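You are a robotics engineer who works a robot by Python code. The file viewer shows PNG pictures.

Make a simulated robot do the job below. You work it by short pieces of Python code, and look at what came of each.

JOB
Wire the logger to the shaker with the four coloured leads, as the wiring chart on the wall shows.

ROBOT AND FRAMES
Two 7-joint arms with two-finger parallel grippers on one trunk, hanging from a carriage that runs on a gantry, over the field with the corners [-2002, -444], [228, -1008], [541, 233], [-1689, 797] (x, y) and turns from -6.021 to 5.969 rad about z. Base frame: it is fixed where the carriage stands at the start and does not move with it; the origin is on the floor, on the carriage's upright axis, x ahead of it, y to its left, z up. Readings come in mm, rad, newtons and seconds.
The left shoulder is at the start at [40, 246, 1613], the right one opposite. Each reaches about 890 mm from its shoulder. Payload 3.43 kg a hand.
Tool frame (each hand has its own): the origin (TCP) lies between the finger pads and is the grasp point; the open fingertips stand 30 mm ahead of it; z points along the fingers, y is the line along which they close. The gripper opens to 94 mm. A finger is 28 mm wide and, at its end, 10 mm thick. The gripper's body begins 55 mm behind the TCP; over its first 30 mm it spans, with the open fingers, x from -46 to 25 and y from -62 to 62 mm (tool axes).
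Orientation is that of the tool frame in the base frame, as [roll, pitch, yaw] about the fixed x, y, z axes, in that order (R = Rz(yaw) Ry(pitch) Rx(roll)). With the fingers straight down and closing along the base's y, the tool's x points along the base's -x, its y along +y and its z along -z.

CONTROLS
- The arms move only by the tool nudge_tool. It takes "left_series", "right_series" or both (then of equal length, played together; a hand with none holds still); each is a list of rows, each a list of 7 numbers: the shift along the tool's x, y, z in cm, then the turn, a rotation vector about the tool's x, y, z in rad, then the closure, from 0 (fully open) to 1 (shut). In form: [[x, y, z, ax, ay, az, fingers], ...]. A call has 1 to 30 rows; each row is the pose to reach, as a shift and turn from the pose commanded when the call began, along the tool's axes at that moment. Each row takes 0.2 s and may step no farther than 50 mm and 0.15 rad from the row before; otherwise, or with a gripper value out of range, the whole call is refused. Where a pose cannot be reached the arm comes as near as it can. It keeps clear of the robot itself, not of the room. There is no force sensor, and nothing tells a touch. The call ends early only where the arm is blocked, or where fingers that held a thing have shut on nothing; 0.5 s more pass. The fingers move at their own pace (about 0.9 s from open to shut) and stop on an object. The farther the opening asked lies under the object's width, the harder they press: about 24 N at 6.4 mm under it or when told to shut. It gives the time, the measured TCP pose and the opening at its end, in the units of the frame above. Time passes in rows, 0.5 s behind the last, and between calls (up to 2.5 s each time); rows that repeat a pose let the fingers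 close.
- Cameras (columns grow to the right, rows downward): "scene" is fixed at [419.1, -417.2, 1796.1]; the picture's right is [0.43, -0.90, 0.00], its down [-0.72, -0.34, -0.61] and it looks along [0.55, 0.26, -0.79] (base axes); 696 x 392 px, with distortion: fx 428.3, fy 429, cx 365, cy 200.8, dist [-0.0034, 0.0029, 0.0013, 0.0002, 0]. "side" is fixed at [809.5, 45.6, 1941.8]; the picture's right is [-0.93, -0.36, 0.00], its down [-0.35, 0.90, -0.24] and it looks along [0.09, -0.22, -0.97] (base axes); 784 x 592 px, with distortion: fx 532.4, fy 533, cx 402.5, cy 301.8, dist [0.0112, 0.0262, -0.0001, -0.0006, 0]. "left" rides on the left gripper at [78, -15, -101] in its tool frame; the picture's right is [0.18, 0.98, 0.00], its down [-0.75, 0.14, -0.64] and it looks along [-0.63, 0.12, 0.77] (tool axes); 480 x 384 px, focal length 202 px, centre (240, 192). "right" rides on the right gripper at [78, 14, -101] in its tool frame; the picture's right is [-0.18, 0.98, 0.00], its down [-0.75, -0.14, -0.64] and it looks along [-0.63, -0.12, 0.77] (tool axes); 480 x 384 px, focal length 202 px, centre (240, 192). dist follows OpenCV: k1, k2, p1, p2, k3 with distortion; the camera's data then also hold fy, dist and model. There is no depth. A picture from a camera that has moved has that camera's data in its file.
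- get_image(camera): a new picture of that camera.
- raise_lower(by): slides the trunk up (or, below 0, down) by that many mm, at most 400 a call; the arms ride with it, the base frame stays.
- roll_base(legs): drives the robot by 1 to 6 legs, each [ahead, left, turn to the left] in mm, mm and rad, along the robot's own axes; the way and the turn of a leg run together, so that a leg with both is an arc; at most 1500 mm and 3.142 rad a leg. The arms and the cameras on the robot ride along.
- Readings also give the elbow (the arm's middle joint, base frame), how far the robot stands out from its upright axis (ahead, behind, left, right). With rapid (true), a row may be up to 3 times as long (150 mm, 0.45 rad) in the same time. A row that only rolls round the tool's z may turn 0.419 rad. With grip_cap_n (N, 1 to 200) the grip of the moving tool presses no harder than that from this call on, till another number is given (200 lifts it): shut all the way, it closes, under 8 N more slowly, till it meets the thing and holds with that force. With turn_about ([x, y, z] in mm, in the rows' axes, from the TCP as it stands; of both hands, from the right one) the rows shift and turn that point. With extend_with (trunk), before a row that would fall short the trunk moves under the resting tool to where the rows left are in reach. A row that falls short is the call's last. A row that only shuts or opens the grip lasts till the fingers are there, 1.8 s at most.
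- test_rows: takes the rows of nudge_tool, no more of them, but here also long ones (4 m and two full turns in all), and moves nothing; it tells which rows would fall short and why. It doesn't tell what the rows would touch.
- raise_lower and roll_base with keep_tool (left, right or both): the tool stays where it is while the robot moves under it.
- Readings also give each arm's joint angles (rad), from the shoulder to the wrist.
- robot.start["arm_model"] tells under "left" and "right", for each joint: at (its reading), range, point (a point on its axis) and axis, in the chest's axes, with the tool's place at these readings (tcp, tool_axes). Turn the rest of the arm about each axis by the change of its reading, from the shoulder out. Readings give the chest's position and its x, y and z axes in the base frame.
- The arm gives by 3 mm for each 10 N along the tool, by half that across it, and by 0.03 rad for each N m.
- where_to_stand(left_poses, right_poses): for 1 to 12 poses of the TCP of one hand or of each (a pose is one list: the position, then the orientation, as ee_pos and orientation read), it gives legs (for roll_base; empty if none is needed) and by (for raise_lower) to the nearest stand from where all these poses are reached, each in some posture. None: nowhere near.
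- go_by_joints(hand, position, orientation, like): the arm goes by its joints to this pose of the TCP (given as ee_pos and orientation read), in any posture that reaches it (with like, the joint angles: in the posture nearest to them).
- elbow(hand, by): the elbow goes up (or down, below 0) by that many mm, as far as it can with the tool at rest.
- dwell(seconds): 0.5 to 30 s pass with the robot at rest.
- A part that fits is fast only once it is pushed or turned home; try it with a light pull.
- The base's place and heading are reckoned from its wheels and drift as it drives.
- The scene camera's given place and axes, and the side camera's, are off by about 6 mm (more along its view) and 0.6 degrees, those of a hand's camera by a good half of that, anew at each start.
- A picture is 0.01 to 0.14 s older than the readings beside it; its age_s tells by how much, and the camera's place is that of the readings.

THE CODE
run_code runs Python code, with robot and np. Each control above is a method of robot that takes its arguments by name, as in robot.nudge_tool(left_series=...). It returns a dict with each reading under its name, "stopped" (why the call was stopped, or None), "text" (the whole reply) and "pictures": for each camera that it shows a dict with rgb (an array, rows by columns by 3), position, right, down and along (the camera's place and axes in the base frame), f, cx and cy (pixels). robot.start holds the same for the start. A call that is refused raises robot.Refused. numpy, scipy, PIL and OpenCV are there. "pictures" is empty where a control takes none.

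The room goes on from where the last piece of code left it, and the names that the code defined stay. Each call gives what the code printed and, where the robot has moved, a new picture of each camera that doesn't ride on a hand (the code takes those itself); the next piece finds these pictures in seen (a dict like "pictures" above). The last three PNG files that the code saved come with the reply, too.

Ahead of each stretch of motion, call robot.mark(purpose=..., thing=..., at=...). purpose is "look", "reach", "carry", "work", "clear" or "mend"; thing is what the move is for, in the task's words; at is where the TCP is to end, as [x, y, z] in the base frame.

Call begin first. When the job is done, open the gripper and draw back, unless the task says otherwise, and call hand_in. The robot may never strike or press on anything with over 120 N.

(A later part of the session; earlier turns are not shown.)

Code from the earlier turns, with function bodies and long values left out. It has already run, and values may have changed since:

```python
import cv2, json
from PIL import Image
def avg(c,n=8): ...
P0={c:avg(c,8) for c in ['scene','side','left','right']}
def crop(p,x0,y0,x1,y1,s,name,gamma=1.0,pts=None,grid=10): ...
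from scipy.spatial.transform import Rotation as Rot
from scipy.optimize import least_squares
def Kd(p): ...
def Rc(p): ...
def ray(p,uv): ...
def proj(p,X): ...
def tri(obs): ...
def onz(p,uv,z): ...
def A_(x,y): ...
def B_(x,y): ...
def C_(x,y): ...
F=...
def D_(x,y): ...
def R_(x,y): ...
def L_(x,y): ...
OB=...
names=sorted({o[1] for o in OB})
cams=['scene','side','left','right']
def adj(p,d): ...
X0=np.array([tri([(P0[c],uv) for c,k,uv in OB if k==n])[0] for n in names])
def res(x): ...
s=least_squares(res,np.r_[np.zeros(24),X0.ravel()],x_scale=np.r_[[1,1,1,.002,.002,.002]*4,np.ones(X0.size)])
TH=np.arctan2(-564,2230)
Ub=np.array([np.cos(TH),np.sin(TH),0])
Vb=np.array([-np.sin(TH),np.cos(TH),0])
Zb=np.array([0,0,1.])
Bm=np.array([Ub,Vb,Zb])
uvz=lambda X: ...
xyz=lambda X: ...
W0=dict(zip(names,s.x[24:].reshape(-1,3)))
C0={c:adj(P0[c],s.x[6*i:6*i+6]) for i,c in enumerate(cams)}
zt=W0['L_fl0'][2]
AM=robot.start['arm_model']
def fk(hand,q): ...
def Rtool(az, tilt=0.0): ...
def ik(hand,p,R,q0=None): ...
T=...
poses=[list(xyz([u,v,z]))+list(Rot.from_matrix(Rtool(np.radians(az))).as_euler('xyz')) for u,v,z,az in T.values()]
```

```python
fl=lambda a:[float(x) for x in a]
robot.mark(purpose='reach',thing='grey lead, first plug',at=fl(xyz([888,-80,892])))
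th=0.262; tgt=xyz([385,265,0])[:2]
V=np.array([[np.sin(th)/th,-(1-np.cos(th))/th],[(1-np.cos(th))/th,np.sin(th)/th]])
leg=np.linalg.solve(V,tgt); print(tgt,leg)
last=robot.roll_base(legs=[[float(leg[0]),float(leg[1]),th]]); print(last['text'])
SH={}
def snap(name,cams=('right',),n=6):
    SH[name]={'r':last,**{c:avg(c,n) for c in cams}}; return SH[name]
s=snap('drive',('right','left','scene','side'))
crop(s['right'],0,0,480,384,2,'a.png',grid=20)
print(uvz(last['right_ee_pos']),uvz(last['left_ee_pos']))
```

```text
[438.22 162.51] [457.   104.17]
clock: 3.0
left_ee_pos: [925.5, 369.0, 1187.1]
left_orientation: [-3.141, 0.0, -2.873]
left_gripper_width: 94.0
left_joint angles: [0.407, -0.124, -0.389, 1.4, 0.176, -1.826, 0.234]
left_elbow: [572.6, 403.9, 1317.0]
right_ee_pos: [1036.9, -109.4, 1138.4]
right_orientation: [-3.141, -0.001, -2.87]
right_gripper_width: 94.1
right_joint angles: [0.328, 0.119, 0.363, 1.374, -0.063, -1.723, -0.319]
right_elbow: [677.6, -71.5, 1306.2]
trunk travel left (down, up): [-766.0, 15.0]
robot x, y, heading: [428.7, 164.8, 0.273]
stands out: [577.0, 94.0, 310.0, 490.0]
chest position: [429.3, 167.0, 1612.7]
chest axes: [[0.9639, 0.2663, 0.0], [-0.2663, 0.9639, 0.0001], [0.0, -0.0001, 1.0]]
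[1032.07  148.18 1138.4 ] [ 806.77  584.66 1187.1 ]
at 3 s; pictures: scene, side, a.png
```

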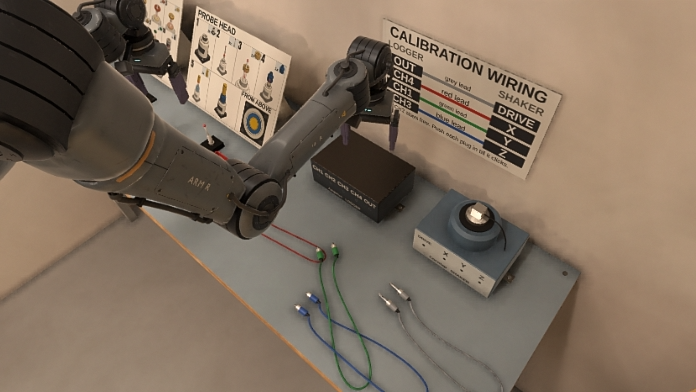

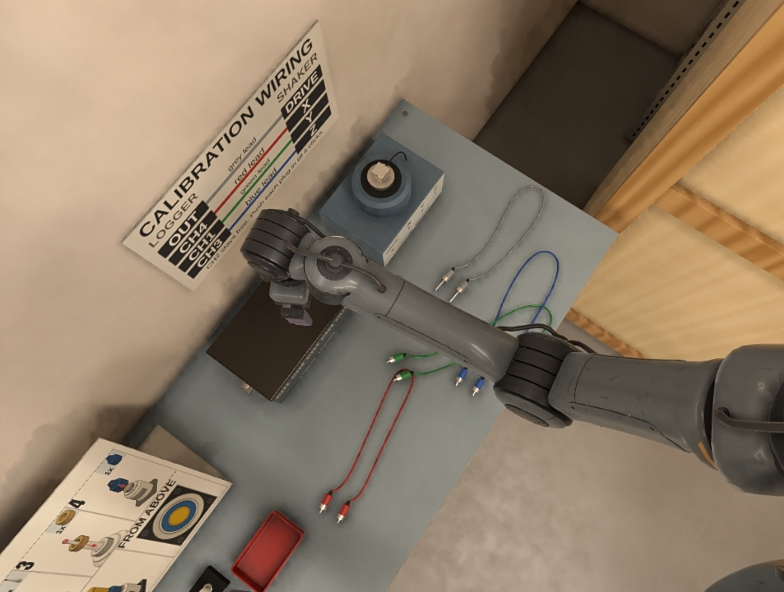

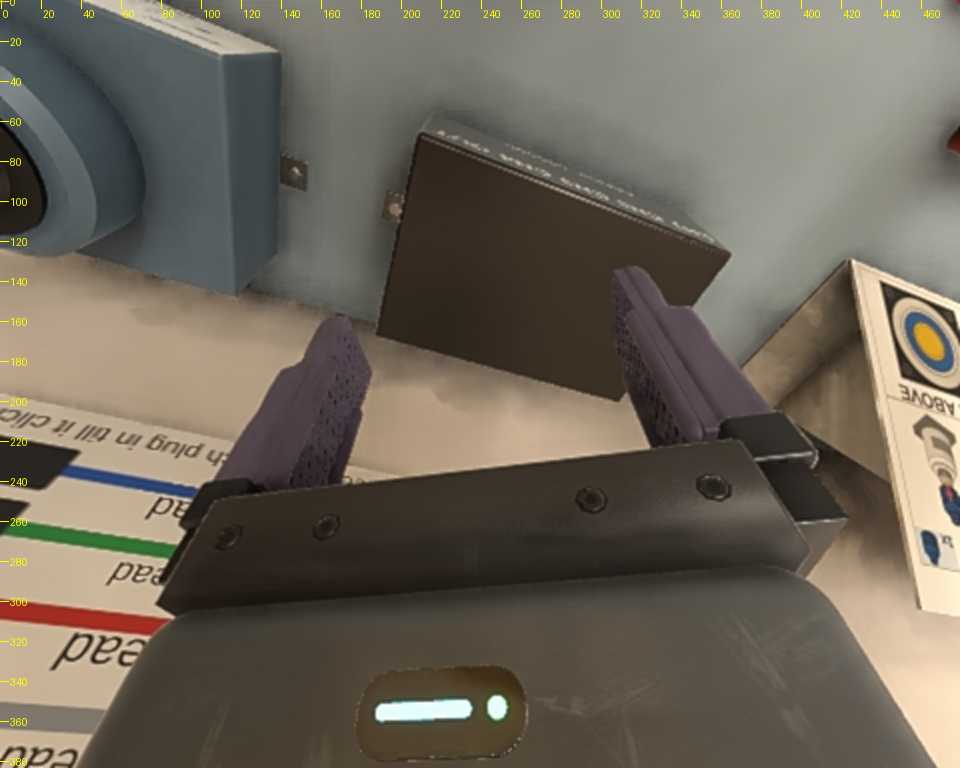

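```python
from scipy.spatial.transform import Slerp
def rd(r,h='right'): return np.array(r[h+'_ee_pos'],float),Rot.from_euler('xyz',r[h+'_orientation']).as_matrix()
CMD={h:rd(last,h) for h in('left','right')}; GR={'left':0.,'right':0.}
clo=lambda w:1-w/94.
LOG=[]
def row(h,p,R,g):
    p0,R0=CMD[h]; return fl(np.r_[R0.T@(p-p0)/10,Rot.from_matrix(R0.T@R).as_rotvec(),np.clip(g,0,1)])
def path(h,wps,step=40,rstep=.13,blend=25):
    # wps: list of (p,R,g); returns flowing samples
    p0,R0=CMD[h]; W=[(p0,R0,GR[h])]+list(wps)
    V=np.array([np.r_[p,Rot.from_matrix(R0.T@R).as_rotvec()*step/rstep,g] for p,R,g in W])
    dist=lambda a,b:max(np.linalg.norm(a[:3]-b[:3]),np.linalg.norm(a[3:6]-b[3:6]),1e-6)
    pts=[V[0]]
    for i in range(1,len(V)-1):
        d0,d1=dist(V[i-1],V[i]),dist(V[i],V[i+1])
        a=V[i]+(V[i-1]-V[i])*min(.5,blend/d0); b=V[i]+(V[i+1]-V[i])*min(.5,blend/d1)
        pts+=[(1-t)**2*a+2*t*(1-t)*V[i]+t*t*b for t in np.linspace(0,1,12)]
    pts.append(V[-1]); pts=np.array(pts)
    S=np.r_[0,np.cumsum([dist(a,b) for a,b in zip(pts[:-1],pts[1:])])]
    n=1
    while True:
        w=np.array([min(1,(i+1)*.4,(n-i)*.35) for i in range(n)])
        if S[-1]/w.sum()<=step: break
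        n+=1
    out=[]
    for s in np.cumsum(w)/w.sum()*S[-1]:
        v=np.array([np.interp(s,S,pts[:,j]) for j in range(7)])
        out.append((v[:3],R0@Rot.from_rotvec(v[3:6]*rstep/step).as_matrix(),v[6]))
    return out
def azof(R):
    d=Bm@(-R[:,0]); return np.degrees(np.arctan2(d[1],d[0]))
def play(seq,lseq=None,test=True,**kw):
    global last
    a={'right_series':[row('right',*s) for s in seq]}
    if lseq:
        lseq=list(lseq)+[lseq[-1]]*(len(seq)-len(lseq)); a['left_series']=[row('left',*s) for s in lseq]
    if test:
        t=robot.test_rows(**a)['text']
        if test=='only': print(t); return
        if OKTXT not in t: print('TEST:',t); raise RuntimeError('not reachable')
    last=robot.nudge_tool(**a,**kw)
    CMD['right']=seq[-1][:2]; GR['right']=seq[-1][2]
    if lseq: CMD['left']=lseq[-1][:2]; GR['left']=lseq[-1][2]
    report(len(seq)); return last
def report(n=0):
    p,R=rd(last); pc,Rq=CMD['right']; LOG.append((pc,Rq,last))
    print(f"t={last['clock']} n={n} stop={last['stopped']} cmd",uvz(pc),'meas-cmd',uvz(p-pc),'rot mrad',uvz(Rot.from_matrix(R@Rq.T).as_rotvec())*1000,'w',last['right_gripper_width'],'q',last['right_joint angles'],'chest z',last['chest position'][2])
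    if last['stopped']: print(last['text'])
def Wp(u,v,z,az,g): return (xyz([u,v,z]),Rtool(np.radians(az)),g)
def snap(name,cams=('right',),n=8):
    SH[name]={'r':last,'cmd':CMD['right'],**{c:avg(c,n) for c in cams}}; return SH[name]
SH['drive']['cmd']=CMD['right']
seq=path('right',[Wp(888,-80,1138,86,clo(30))])
lseq=path('left',[(xyz([650,630,1187]),CMD['left'][1],0)],step=22)
print(len(seq),len(lseq))
play(seq,lseq,test='only')
```

```text
10 10
left hand would fall short: row 8, 9, 10 (row 8: the arm would meet the robot's body; short by 17.0 mm and 0.0 rad; another posture of the arm reaches the last pose; with extend_with the robot looks for a place from which the rows are in reach)
at 3 s; pictures: scene, side
```

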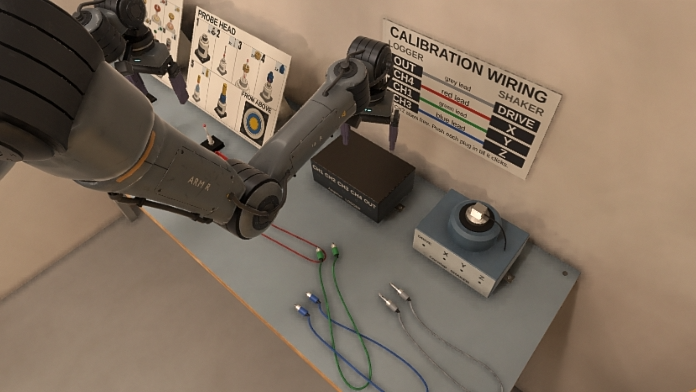

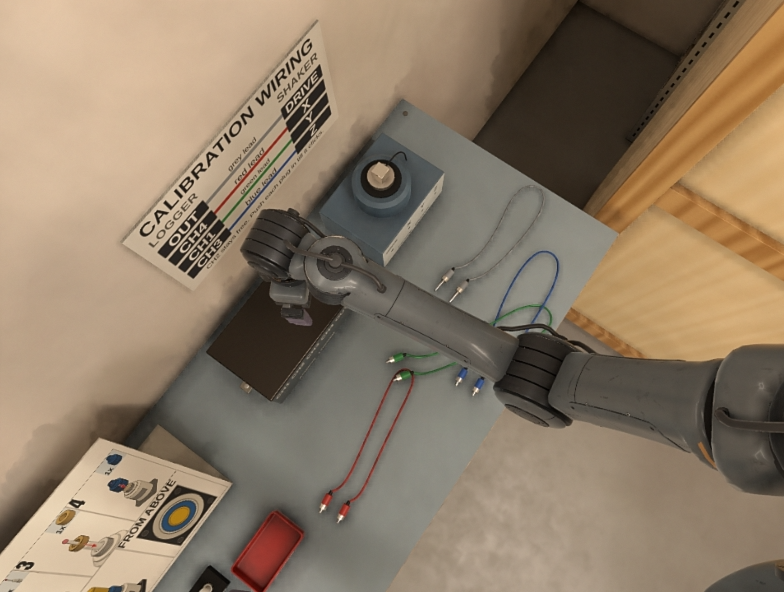

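```python
lseq=path('left',[(xyz([660,800,1200]),Rot.from_euler('z',.4).as_matrix()@CMD['left'][1],0)],step=35)
print(len(seq),len(lseq))
play(seq,lseq,test='only')
```

```text
10 10
every row is in reach
at 3 s; pictures: scene, side
```

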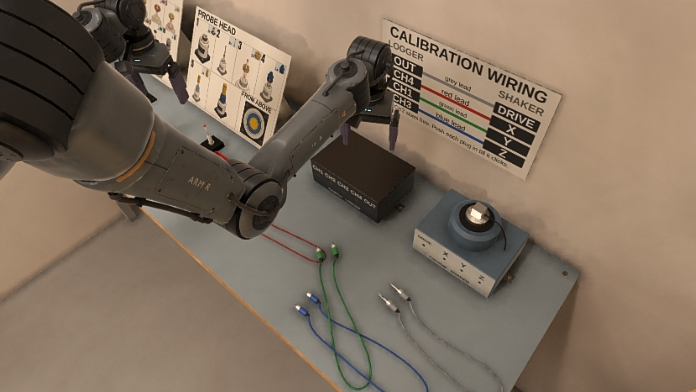

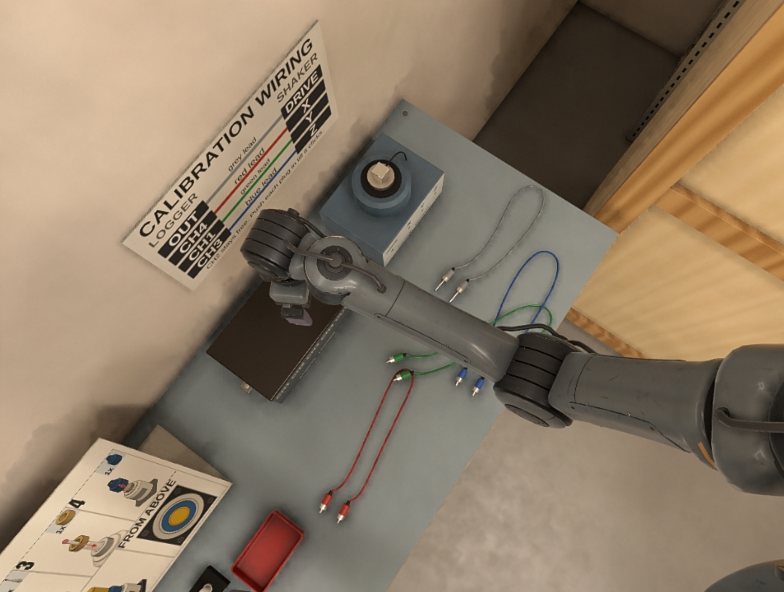

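```python
OKTXT='every row is in reach'
play(seq,lseq)
s=snap('high',('right','left','scene','side'))
print(uvz(last['left_ee_pos']),uvz(last['left_elbow']),uvz(last['right_elbow']))
crop(s['right'],0,0,480,384,2,'a.png',grid=20)
crop(s['left'],0,0,480,384,2,'b.png',grid=20)
```

```text
t=5.7 n=10 stop=None cmd [ 888.  -80. 1138.] meas-cmd [ 0.89  3.52 -1.1 ] rot mrad [-0.32 -4.58  0.33] w 29.3 q [0.136, -0.061, 1.152, 1.784, -0.613, -1.826, -1.538] chest z 1612.5
[ 659.24  796.87 1200.5 ] [ 401.01  566.21 1295.5 ] [ 587.11   95.88 1277.3 ]
at 6 s; pictures: scene, side, a.png, b.png
```

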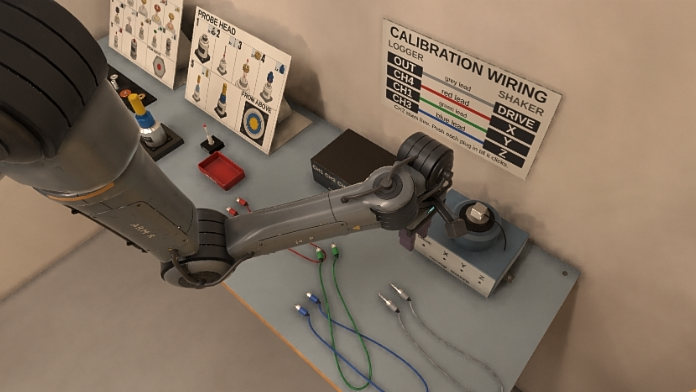

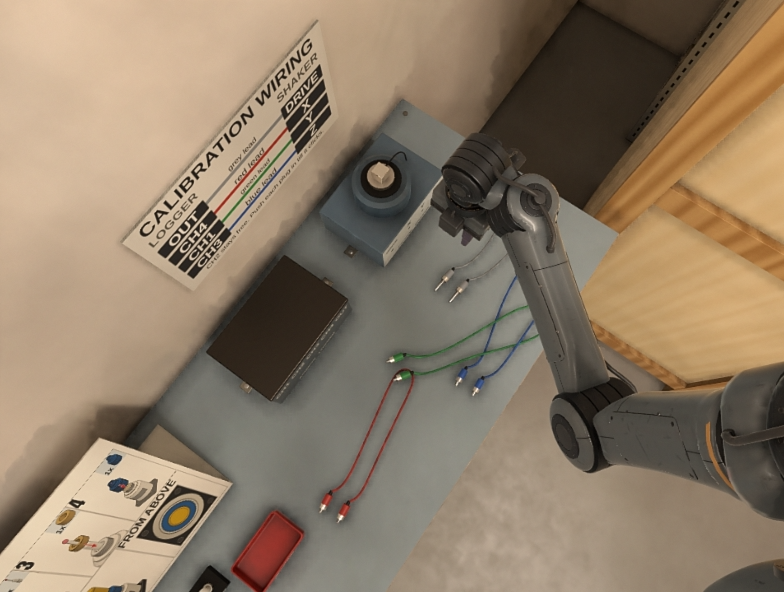

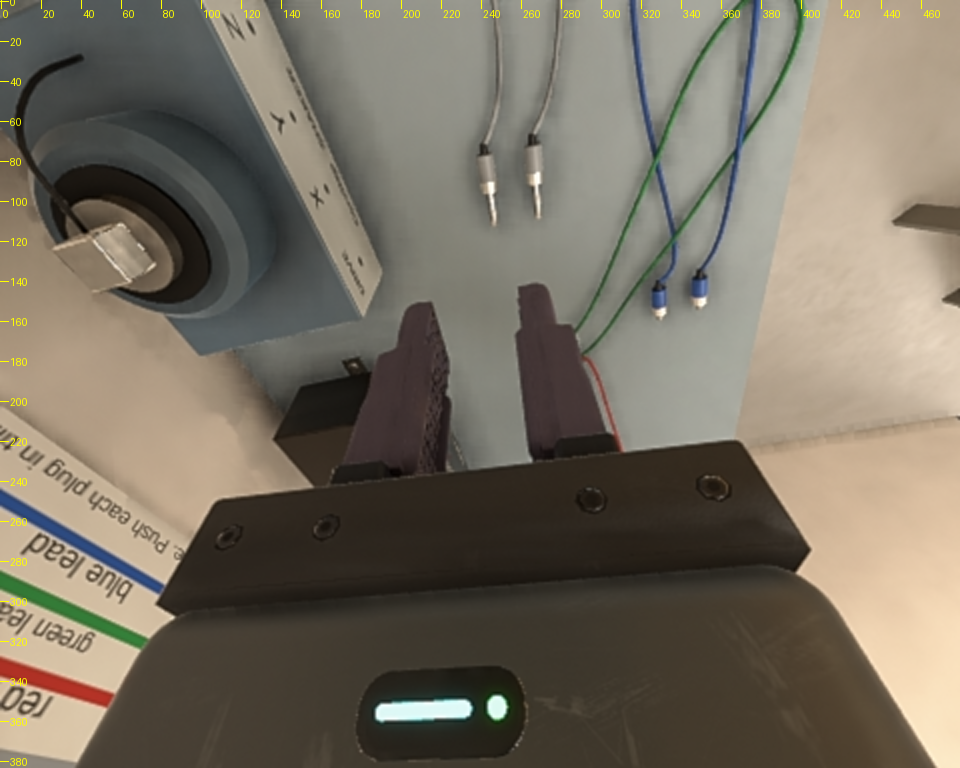

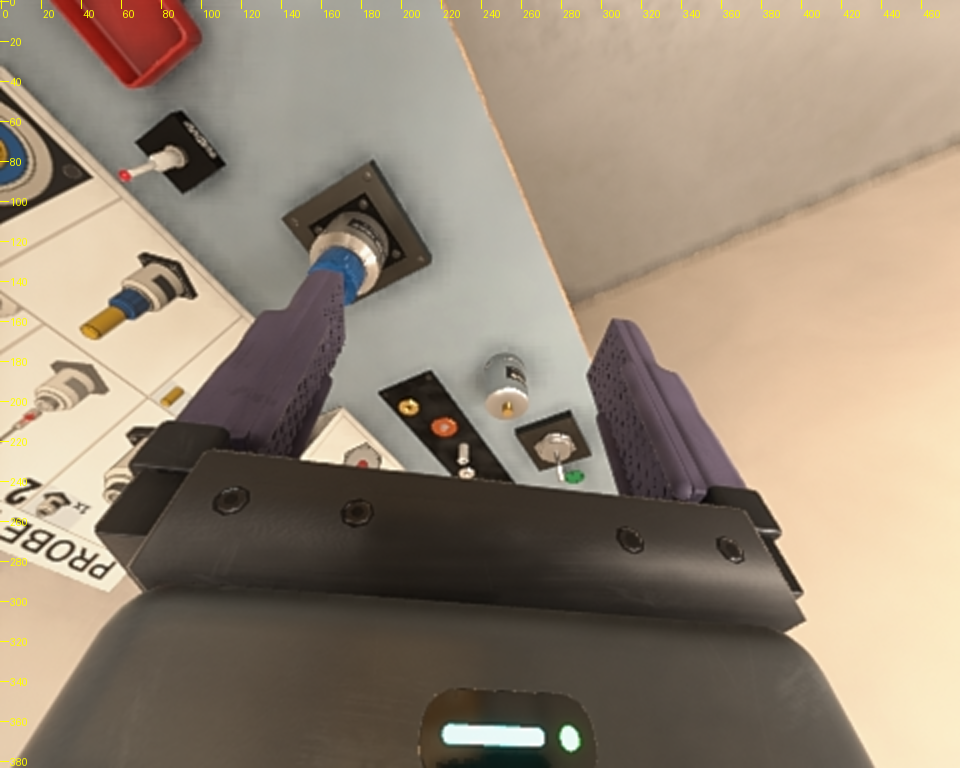

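```python
def camtool(r,p):
    t,R=rd(r); return R.T@(p['position']-t),R.T@Rc(p)
for r,p in [(robot.start,P0['right']),(SH['drive']['r'],SH['drive']['right']),(SH['high']['r'],SH['high']['right'])]:
    a,b=camtool(r,p); print(a,np.array2string(b.T,precision=4))
g=robot.get_image(camera='right'); print(g.keys(), g['pictures']['right']['position'],SH['high']['right']['position'])
last=robot.raise_lower(by=-170)
for h in CMD: CMD[h]=(CMD[h][0]-170*Zb,CMD[h][1])
report(); print(last['text'])
s=snap('pre1',('right','scene','side'))
a,b=camtool(last,s['right']); print(a,np.array2string(b.T,precision=4))
crop(s['right'],0,0,480,300,3,'a.png',grid=20)
```

```text
[  77.13   14.84 -102.51] [[-0.1836  0.983   0.0011]
 [-0.7529 -0.1399 -0.6431]
 [-0.632  -0.1189  0.7658]]
[  75.86   14.18 -101.63] [[-0.1849  0.9828 -0.0011]
 [-0.7521 -0.1422 -0.6435]
 [-0.6326 -0.1182  0.7654]]
[  77.61   11.2  -102.35] [[-0.1828  0.9831 -0.0026]
 [-0.7522 -0.1416 -0.6435]
 [-0.6331 -0.1157  0.7654]]
dict_keys(['stopped', 'text', 'taken', 'pictures']) [ 807.7 -362.2 1239.2] [ 807.7 -362.2 1239.2]
t=8.4 n=0 stop=None cmd [888. -80. 968.] meas-cmd [ 1.81  3.13 -0.8 ] rot mrad [-0.18 -2.59  0.33] w 29.3 q [0.138, -0.061, 1.155, 1.784, -0.618, -1.827, -1.534] chest z 1443.3
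clock: 8.4
left_ee_pos: [835.0, 610.1, 1029.7]
left_orientation: [-3.138, -0.002, -2.473]
left_gripper_width: 94.0
left_joint angles: [0.295, -0.021, 0.262, 1.634, -0.271, -1.925, 0.408]
left_elbow: [525.8, 451.4, 1129.0]
right_ee_pos: [843.8, -292.7, 967.2]
right_orientation: [-3.139, 0.0, -1.888]
right_gripper_width: 29.3
right_joint angles: [0.138, -0.061, 1.155, 1.784, -0.618, -1.827, -1.534]
right_elbow: [595.9, -50.2, 1108.3]
trunk travel left (down, up): [-596.0, 185.0]
robot x, y, heading: [429.1, 165.0, 0.273]
stands out: [557.0, 94.0, 382.0, 636.0]
chest position: [430.5, 166.8, 1443.3]
chest axes: [[0.9639, 0.2664, 0.0], [-0.2664, 0.9639, 0.0], [0.0, 0.0, 1.0]]
[  76.57   12.39 -101.13] [[-0.1838  0.983   0.0027]
 [-0.7527 -0.1389 -0.6435]
 [-0.6322 -0.1203  0.7654]]
at 8 s; pictures: scene, side, a.png
```

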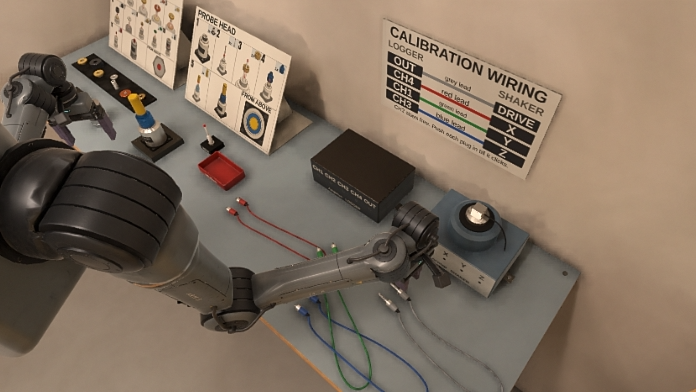

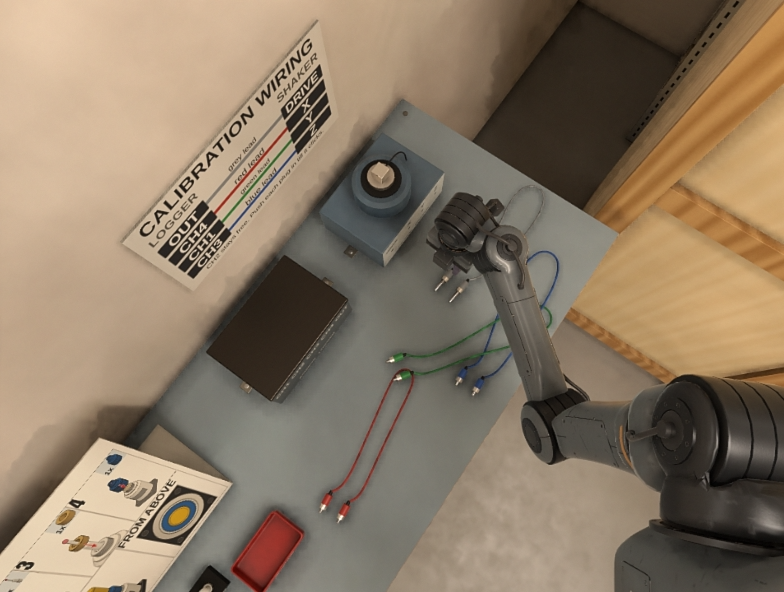

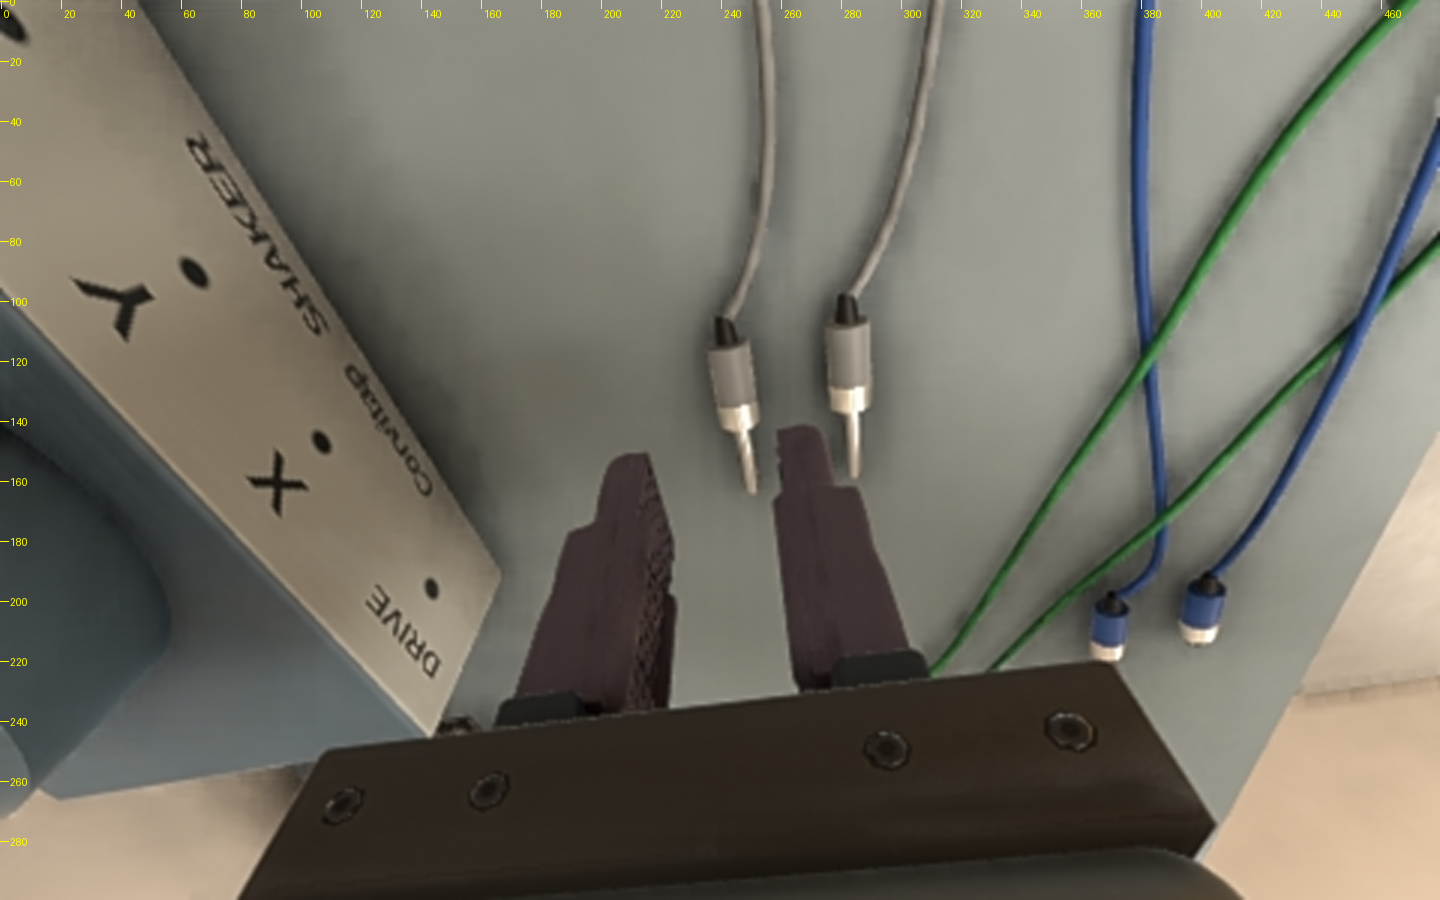

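```python
def hcat(ims,name):
    W=sum(i.width for i in ims);H=max(i.height for i in ims);o=Image.new('RGB',(W,H));x=0
    for i in ims:o.paste(i,(x,0));x+=i.width
    o.save(name)
hcat([crop(SH['drive']['right'],120,145,200,250,8,None,gamma=.6),crop(P0['right'],295,120,375,225,8,None,gamma=.6)],'a.png')
crop(SH['pre1']['right'],180,90,305,210,10,'b.png',gamma=.7)
crop(SH['high']['right'],0,0,220,250,5,'c.png',gamma=.7)
```

```text
at 8 s; pictures: a.png, b.png, c.png
```

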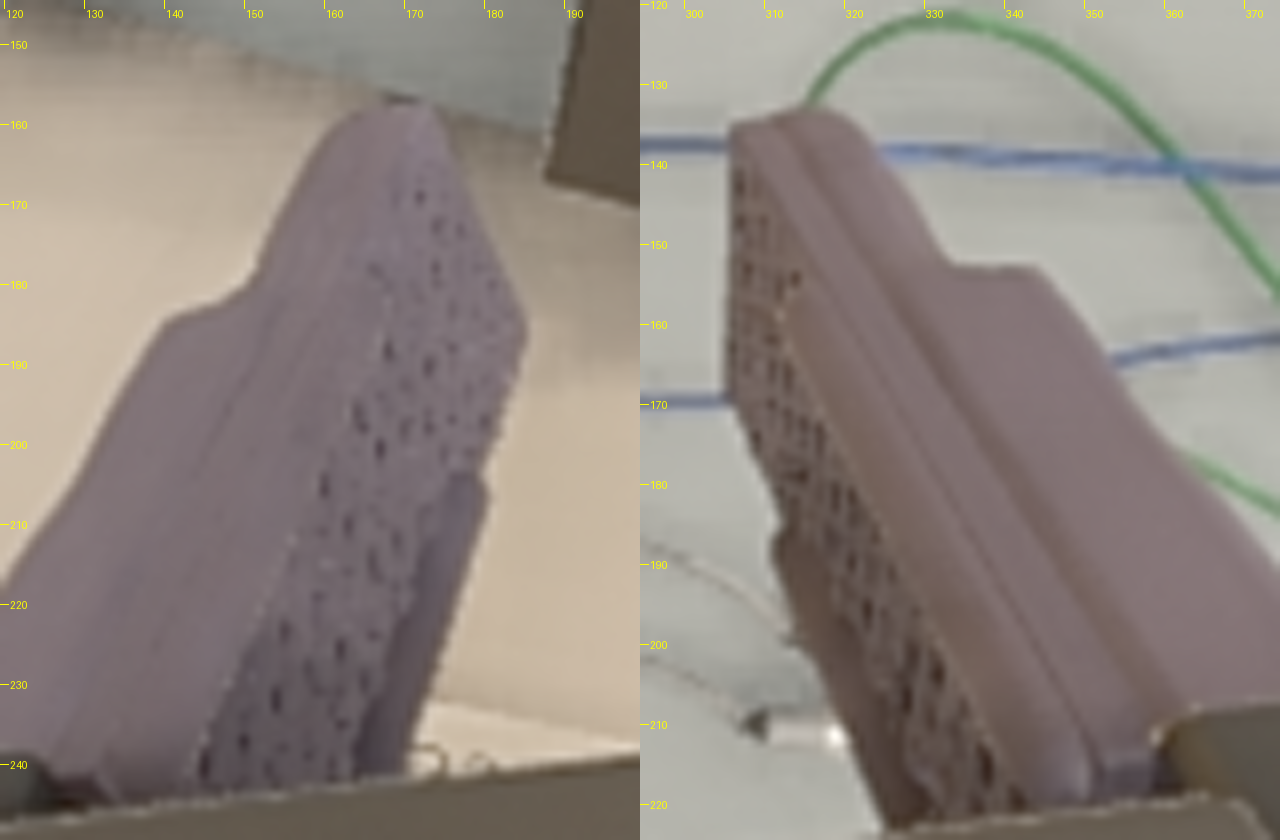

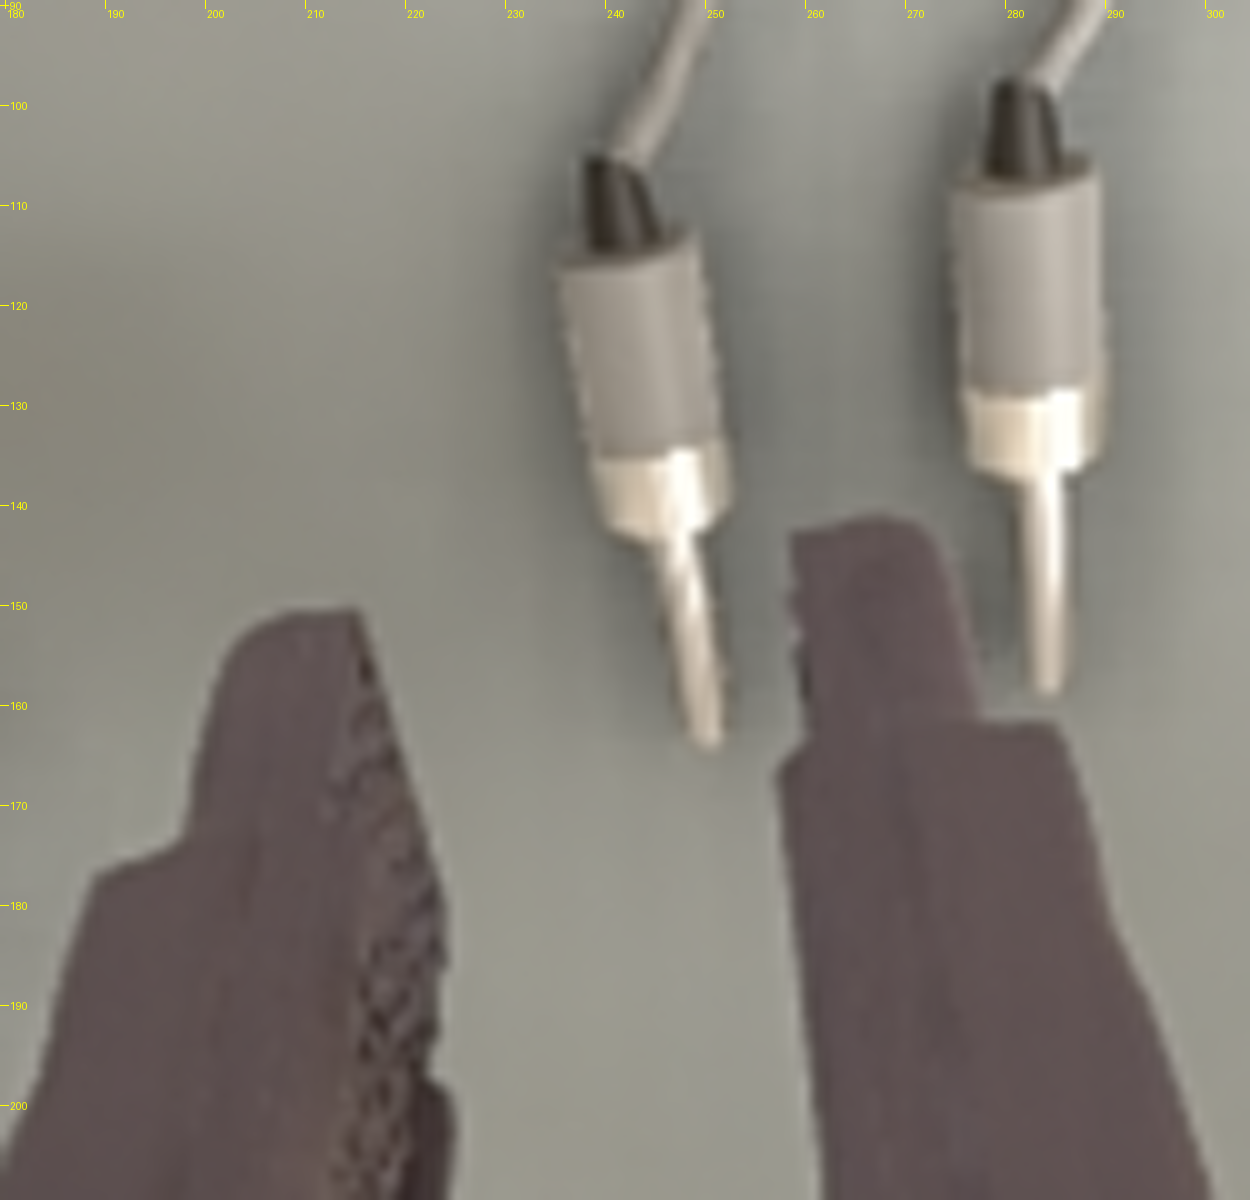

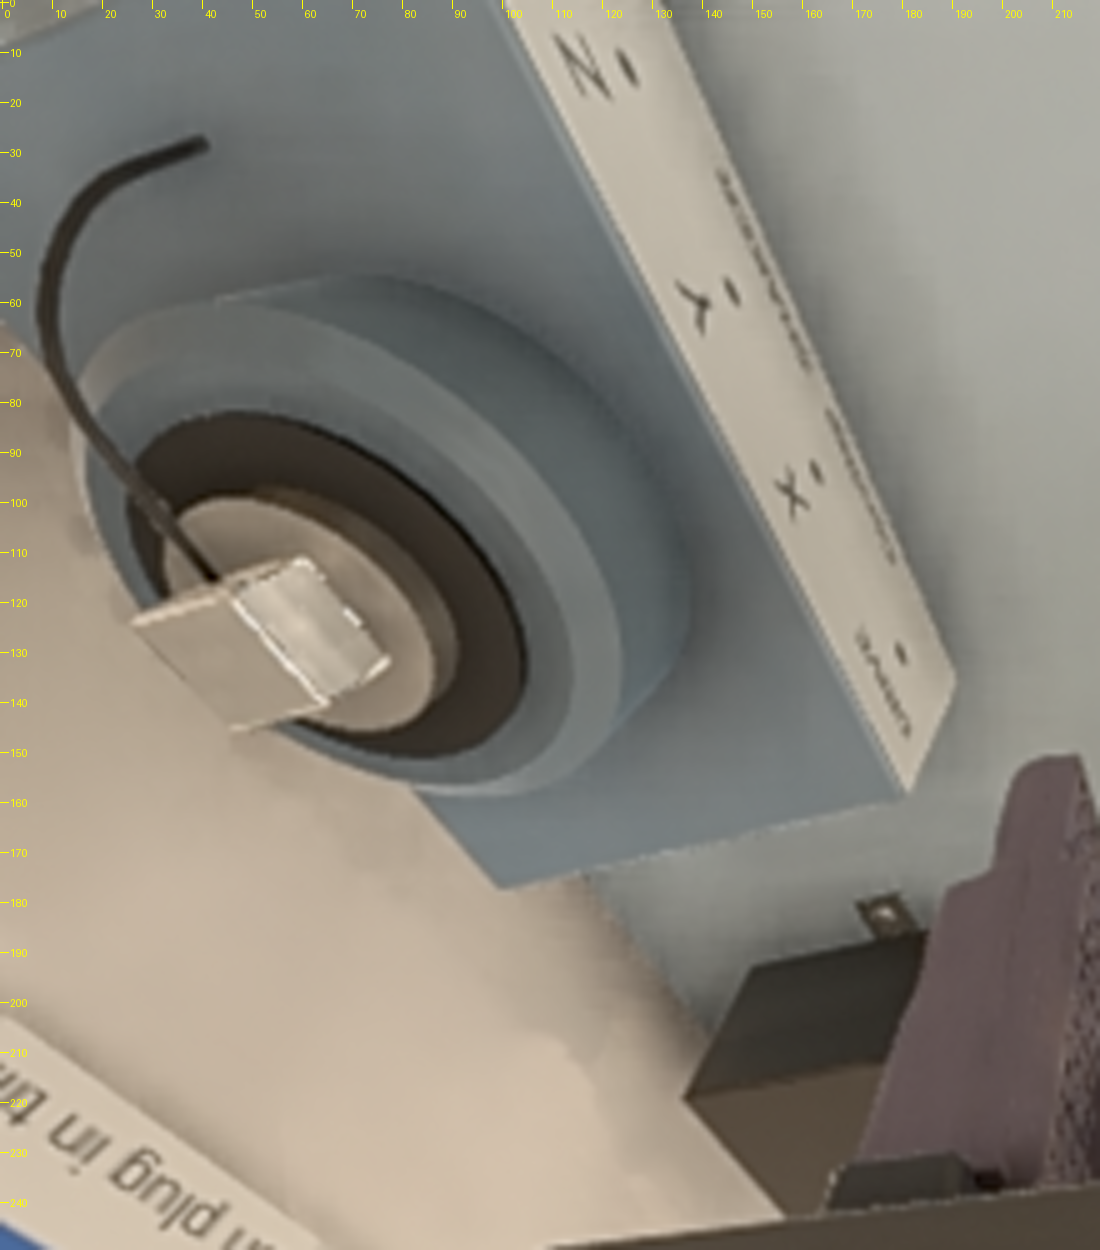

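```python
from scipy.ndimage import map_coordinates, gaussian_filter1d
HN_t=np.array([77.6,14.3,-101.2]); HN_R=Rc({'right':[-.1845,.9828,0],'down':[-.7525,-.1413,-.6433],'along':[-.6322,-.1187,.7656]})
PAR={}; PRI={}
def par(n,v,s=None,m=None):
    if n not in PAR: PAR[n]=float(v)
    if s: PRI[n]=(float(v if m is None else m),s)
for n,v in dict(z0=862,Lu0=1010,Lu1=1166,Lv0=100,Lv1=336,Lz=947,Su0=1010,Su1=1166,Sv0=-229,Sv1=-13,Sz=947,Pu=1009,Pv0=-229,Pv1=-14,Pz0=862.5,Pz1=946.5,Hu=1008.6,Hz=904,vD=-43,vX=-103,vY=-151,vZ=-199,zp=869).items(): par(n,v,30)
par('psi',0,.02)
for i in range(3): par(f'he{i}',0,3); par(f'he{i+3}',0,.006)
par('fw',13.5,1.);par('fg',0,.5)
PT={}
for b in 'LS':
    for fb,u in (('f','u0'),('b','u1')):
        for lr,v in (('l','v1'),('r','v0')):
            PT[f'{b}_{fb}{lr}']=(b+u,b+v,b+'z'); PT[f'{b}_{fb}{lr}0']=(b+u,b+v,'z0')
PT.update(P_l=('Pu','Pv1','Pz1'),P_r=('Pu','Pv0','Pz1'),P_l0=('Pu','Pv1','Pz0'),P_r0=('Pu','Pv0','Pz0'),DRIVE=('Hu','vD','Hz'),X=('Hu','vX','Hz'),Y=('Hu','vY','Hz'),Z=('Hu','vZ','Hz'))
def freept(n,X,z=None):
    par(n+'u',X[0],50);par(n+'v',X[1],50)
    if z is None: par(n+'z',X[2],50)
    PT[n]=(n+'u',n+'v',z or n+'z')
for n in names:
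    if 'tip' in n or 'tail' in n: freept(n,uvz(W0[n]),'zp')
PIV=np.array([1000,0,0.])
def m2b(X,P=None):
    P=P or PAR; return xyz((np.array(X,float)-PIV)@Rot.from_euler('z',P['psi']).as_matrix().T+PIV)
def b2m(X,P=None):
    P=P or PAR; return (uvz(X)-PIV)@Rot.from_euler('z',P['psi']).as_matrix()+PIV
def pt(n,P=None):
    P=P or PAR; return np.array([P[k] for k in PT[n]])
IM={}; PO=[]; EO={}
def toolprior(s):
    t,R=rd(s['r']); p=s['right']; R2=Rc(p)@HN_R.T
    Rm=Rot.from_matrix([R,R2]).mean().as_matrix(); return (t+p['position']-Rm@HN_t)/2,Rm
def addhand(n):
    t,R=toolprior(SH[n]); IM[n]=dict(kind='hand',p=SH[n]['right'],t=t,R=R)
    for i in range(3): par(f'{n}:{i}',0,.7); par(f'{n}:{i+3}',0,.0013)
def addfixed(n,p):
    IM[n]=dict(kind='fix',p=p,t=np.array(p['position']),R=Rc(p))
    for i in range(3): par(f'{n}:{i}',0,10 if i<2 else 6); par(f'{n}:{i+3}',0,.012)
rv=lambda v:cv2.Rodrigues(np.array(v,float))[0]
def he(P=None):
    P=P or PAR; return HN_t+[P[f'he{i}'] for i in range(3)],rv([P[f'he{i+3}'] for i in range(3)])@HN_R
def toolpose(n,P=None):
    P=P or PAR; I=IM[n]; return I['t']+[P[f'{n}:{i}'] for i in range(3)],rv([P[f'{n}:{i+3}'] for i in range(3)])@I['R']
def campose(n,P=None):  # in model frame
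    P=P or PAR; t,R=toolpose(n,P)
    if IM[n]['kind']=='hand':
        a,b=he(P); t=t+R@a; R=R@b
    M=rv([0,0,-P['psi']]); return M@(Bm@t-PIV)+PIV,M@Bm@R
def camd(n,p=None):
    t,R=campose(n); q=dict(p or IM[n]['p']); q['position']=t; q['right'],q['down'],q['along']=R.T; return q
def toolcam(p=None):
    t,R=he(); q=dict(p or P0['right']); q['position']=t; q['right'],q['down'],q['along']=R.T; return q
def nrm(p,uv):
    K,d=Kd(p); return cv2.undistortPoints(np.array(uv,float).reshape(-1,1,2),K,d)[:,0]
def addpt(im,n,uv,s=.4):
    global PO
    PO=[o for o in PO if o[:2]!=(im,n)]+[(im,n,nrm(IM[im]['p'],uv)[0],s/IM[im]['p']['f'])]
FO=[(1,-1,94.1,(173.25,157.4),.4),(-1,-1,94.1,(185.5,185.1),.6),(1,1,94.1,(305.6,135.0),.4),(-1,1,94.1,(305.4,169.5),.6),(1,-1,29.3,(215.3,150.3),.3),(-1,-1,29.3,(224.1,180),.7),(1,1,29.3,(258.4,142.6),.3)]
EXTRA=[lambda P:[(P['Pz0']-P['z0']-.4)/.5,(P['Pu']-P['Hu']-.3)/.3,(P['Su0']-P['Pu']-.7)/.7,(P['Su0']-P['Lu0'])/1.]]
def resid(P,detail=False):
    C={n:campose(n,P) for n in IM}; r=[]; lab=[]
    for im,n,x,s in PO:
        t,R=C[im]; Y=(pt(n,P)-t)@R; r+=[(Y[0]/Y[2]-x[0])/s,(Y[1]/Y[2]-x[1])/s]; lab+=[(im,n)]*2
    for (im,a,b),(xs,s) in EO.items():
        t,R=C[im]; A=(pt(a,P)-t)@R;B=(pt(b,P)-t)@R
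        l=np.array([A[1]*B[2]-A[2]*B[1],A[2]*B[0]-A[0]*B[2],A[0]*B[1]-A[1]*B[0]]); l/=np.hypot(l[0],l[1])
        r+=list((xs@l[:2]+l[2])/s); lab+=[(im,a,b)]*2
    t,R=he(P)
    for sx,sy,w,uv,s in FO:
        Y=(np.array([sx*P['fw'],sy*(w/2+P['fg']),30])-t)@R; r+=list((Y[:2]/Y[2]*202.2+[240,192]-uv)/s); lab+=[('fing',sx,sy,w)]*2
    for f in EXTRA:
        e=list(f(P)); r+=e; lab+=['extra']*len(e)
    for n,(m,s) in PRI.items(): r.append((P[n]-m)/s); lab.append(n)
    return (np.array(r),lab) if detail else np.array(r)
def solve(keys=None,show=2.5):
    global COV,CK
    ks=list(PAR) if keys is None else keys
    sc=np.array([.002 if (k=='psi' or (k[-1] in '345' and (':' in k or k.startswith('he')))) else 1 for k in ks]); x0=np.array([PAR[k] for k in ks])
    f=lambda x:resid({**PAR,**dict(zip(ks,x0+x*sc))})
    x=np.zeros(len(ks))
    for it in range(3):
        r=f(x); J=np.array([(f(x+1e-4*e)-r)/1e-4 for e in np.eye(len(ks))]).T; dx=np.zeros(len(ks))
        for j in range(12):
            w=1/np.sqrt(1+((r+J@dx)/2)**2) if (j or it) else np.ones(len(r))
            H=J.T@(J*w[:,None]); dx=-np.linalg.solve(H,J.T@(w*r))
        x+=dx
        if abs(dx).max()<.05: break
    PAR.update(zip(ks,x0+x*sc)); COV=np.linalg.inv(H)*np.outer(sc,sc); CK=ks
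    r,lab=resid(PAR,True); print('rms',round(np.sqrt((r**2).mean()),2),len(r),'big:',[(l,round(float(a),1)) for a,l in zip(r,lab) if abs(a)>show])
def showp(ks): print(' '.join(f"{k}={PAR[k]:.{4 if abs(PAR[k])<.03 else 2}f}"+(f"({np.sqrt(COV[CK.index(k),CK.index(k)]):.2g})" if k in CK else '') for k in ks.split()))
def blob(p,uv,rad=5):
    g=p['f32'].mean(2); u,v=uv
    for _ in range(4):
        x0,y0=int(round(u)),int(round(v)); R=int(rad+2); yy,xx=np.mgrid[y0-R:y0+R+1,x0-R:x0+R+1]; a=g[np.clip(yy,0,g.shape[0]-1),np.clip(xx,0,g.shape[1]-1)]; d=np.hypot(xx-u,yy-v)
        bg=np.median(a[(d>rad-.5)&(d<rad+1.5)]); mn=a[d<rad].min(); w=np.clip(((bg-a)/(bg-mn)-.2)/.6,0,1)*(d<rad); u,v=(w*xx).sum()/w.sum(),(w*yy).sum()/w.sum()
    return np.array([u,v])
for c in('scene','side'): addfixed(c,C0[c])
for c,k,uv in OB:
    if c in IM and k in PT:
        if k in('DRIVE','X','Y','Z') and c=='scene': addpt(c,k,blob(P0[c],uv,3),.12)
        else: addpt(c,k,uv,.5)
for n in('drive','high','pre1'): addhand(n)
h2=lambda x,y:(x/2-.5,y/2-.5); h3=lambda x,y:(x/3-.5,y/3-.5); h5=lambda x,y:(x/5-.5,y/5-.5)
for k,uv in dict(L_fr=(418,134),L_fl=(731,254),L_br=(376,334),L_bl=(621,401),S_bl=(237,296),P_l=(222,55),P_l0=(279,52),S_bl0=(279,252)).items(): addpt('drive',k,h2(*uv),.7)
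for k,uv in dict(P_l=(908,795),P_l0=(956,679),S_bl=(500,889),L_br=(682,1098),L_br0=(752,968)).items(): addpt('high',k,h5(*uv),.5)
for k,uv in dict(Z=(627,67),Y=(732,292),X=(817,472),DRIVE=(901,654)).items(): addpt('high',k,blob(SH['high']['right'],h5(*uv),5 if k=='Z' else 3.5),.2)
for k,uv in dict(y1tail=(485,145),y1tip=(494,225),y2tail=(533,135),y2tip=(538,219),b1tail=(659,283),b2tail=(701,271),b1tip=(660,319),b2tip=(698,309)).items(): addpt('high',k,h2(*uv),.7)
for k,uv,r_ in [('Y',(194,273),8),('X',(321,442),6),('DRIVE',(431,588),5)]: addpt('pre1',k,blob(SH['pre1']['right'],h3(*uv),r_),.15)
for k,uv in dict(P_l=(430,736),P_l0=(501,575),S_bl=(60,799),b1tail=(1113,600),b2tail=(1210,581)).items(): addpt('pre1',k,h3(*uv),.7)
for k,uv in dict(y1tail=(240.7,106),y1tip=(250.2,163.3),y2tail=(281.6,98.2),y2tip=(284.2,158)).items(): addpt('pre1',k,uv,.4)
solve()
MAIN='z0 zp Hz Lz Sz Pz0 Pz1 Hu Pu Su0 Lu0 Lu1 Su1 Lv0 Lv1 Sv0 Sv1 Pv0 Pv1 vD vX vY vZ psi he0 he1 he2 he3 he4 he5 fw fg'
showp(MAIN)
print(pt('y1tail'),pt('y1tip'),pt('y2tail'),pt('y2tip'))
```

```text
Traceback (most recent call last):
  File "code12", line 84, in solve
    r=f(x); J=np.array([(f(x+1e-4*e)-r)/1e-4 for e in np.eye(len(ks))]).T; dx=np.zeros(len(ks))
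  File "code12", line 81, in <lambda>
    f=lambda x:resid({**PAR,**dict(zip(ks,x0+x*sc))})
               ~~~~~^^^^^^^^^^^^^^^^^^^^^^^^^^^^^^^^^
  File "code12", line 65, in resid
    t,R=C[im]; Y=(pt(n,P)-t)@R; r+=[(Y[0]/Y[2]-x[0])/s,(Y[1]/Y[2]-x[1])/s]; lab+=[(im,n)]*2
                  ~~^^^^^
  File "code12", line 30, in pt
    P=P or PAR; return np.array([P[k] for k in PT[n]])
                                               ~~^^^
KeyError: 'b1tip'
at 8 s; pictures: none, as the robot has not moved
```

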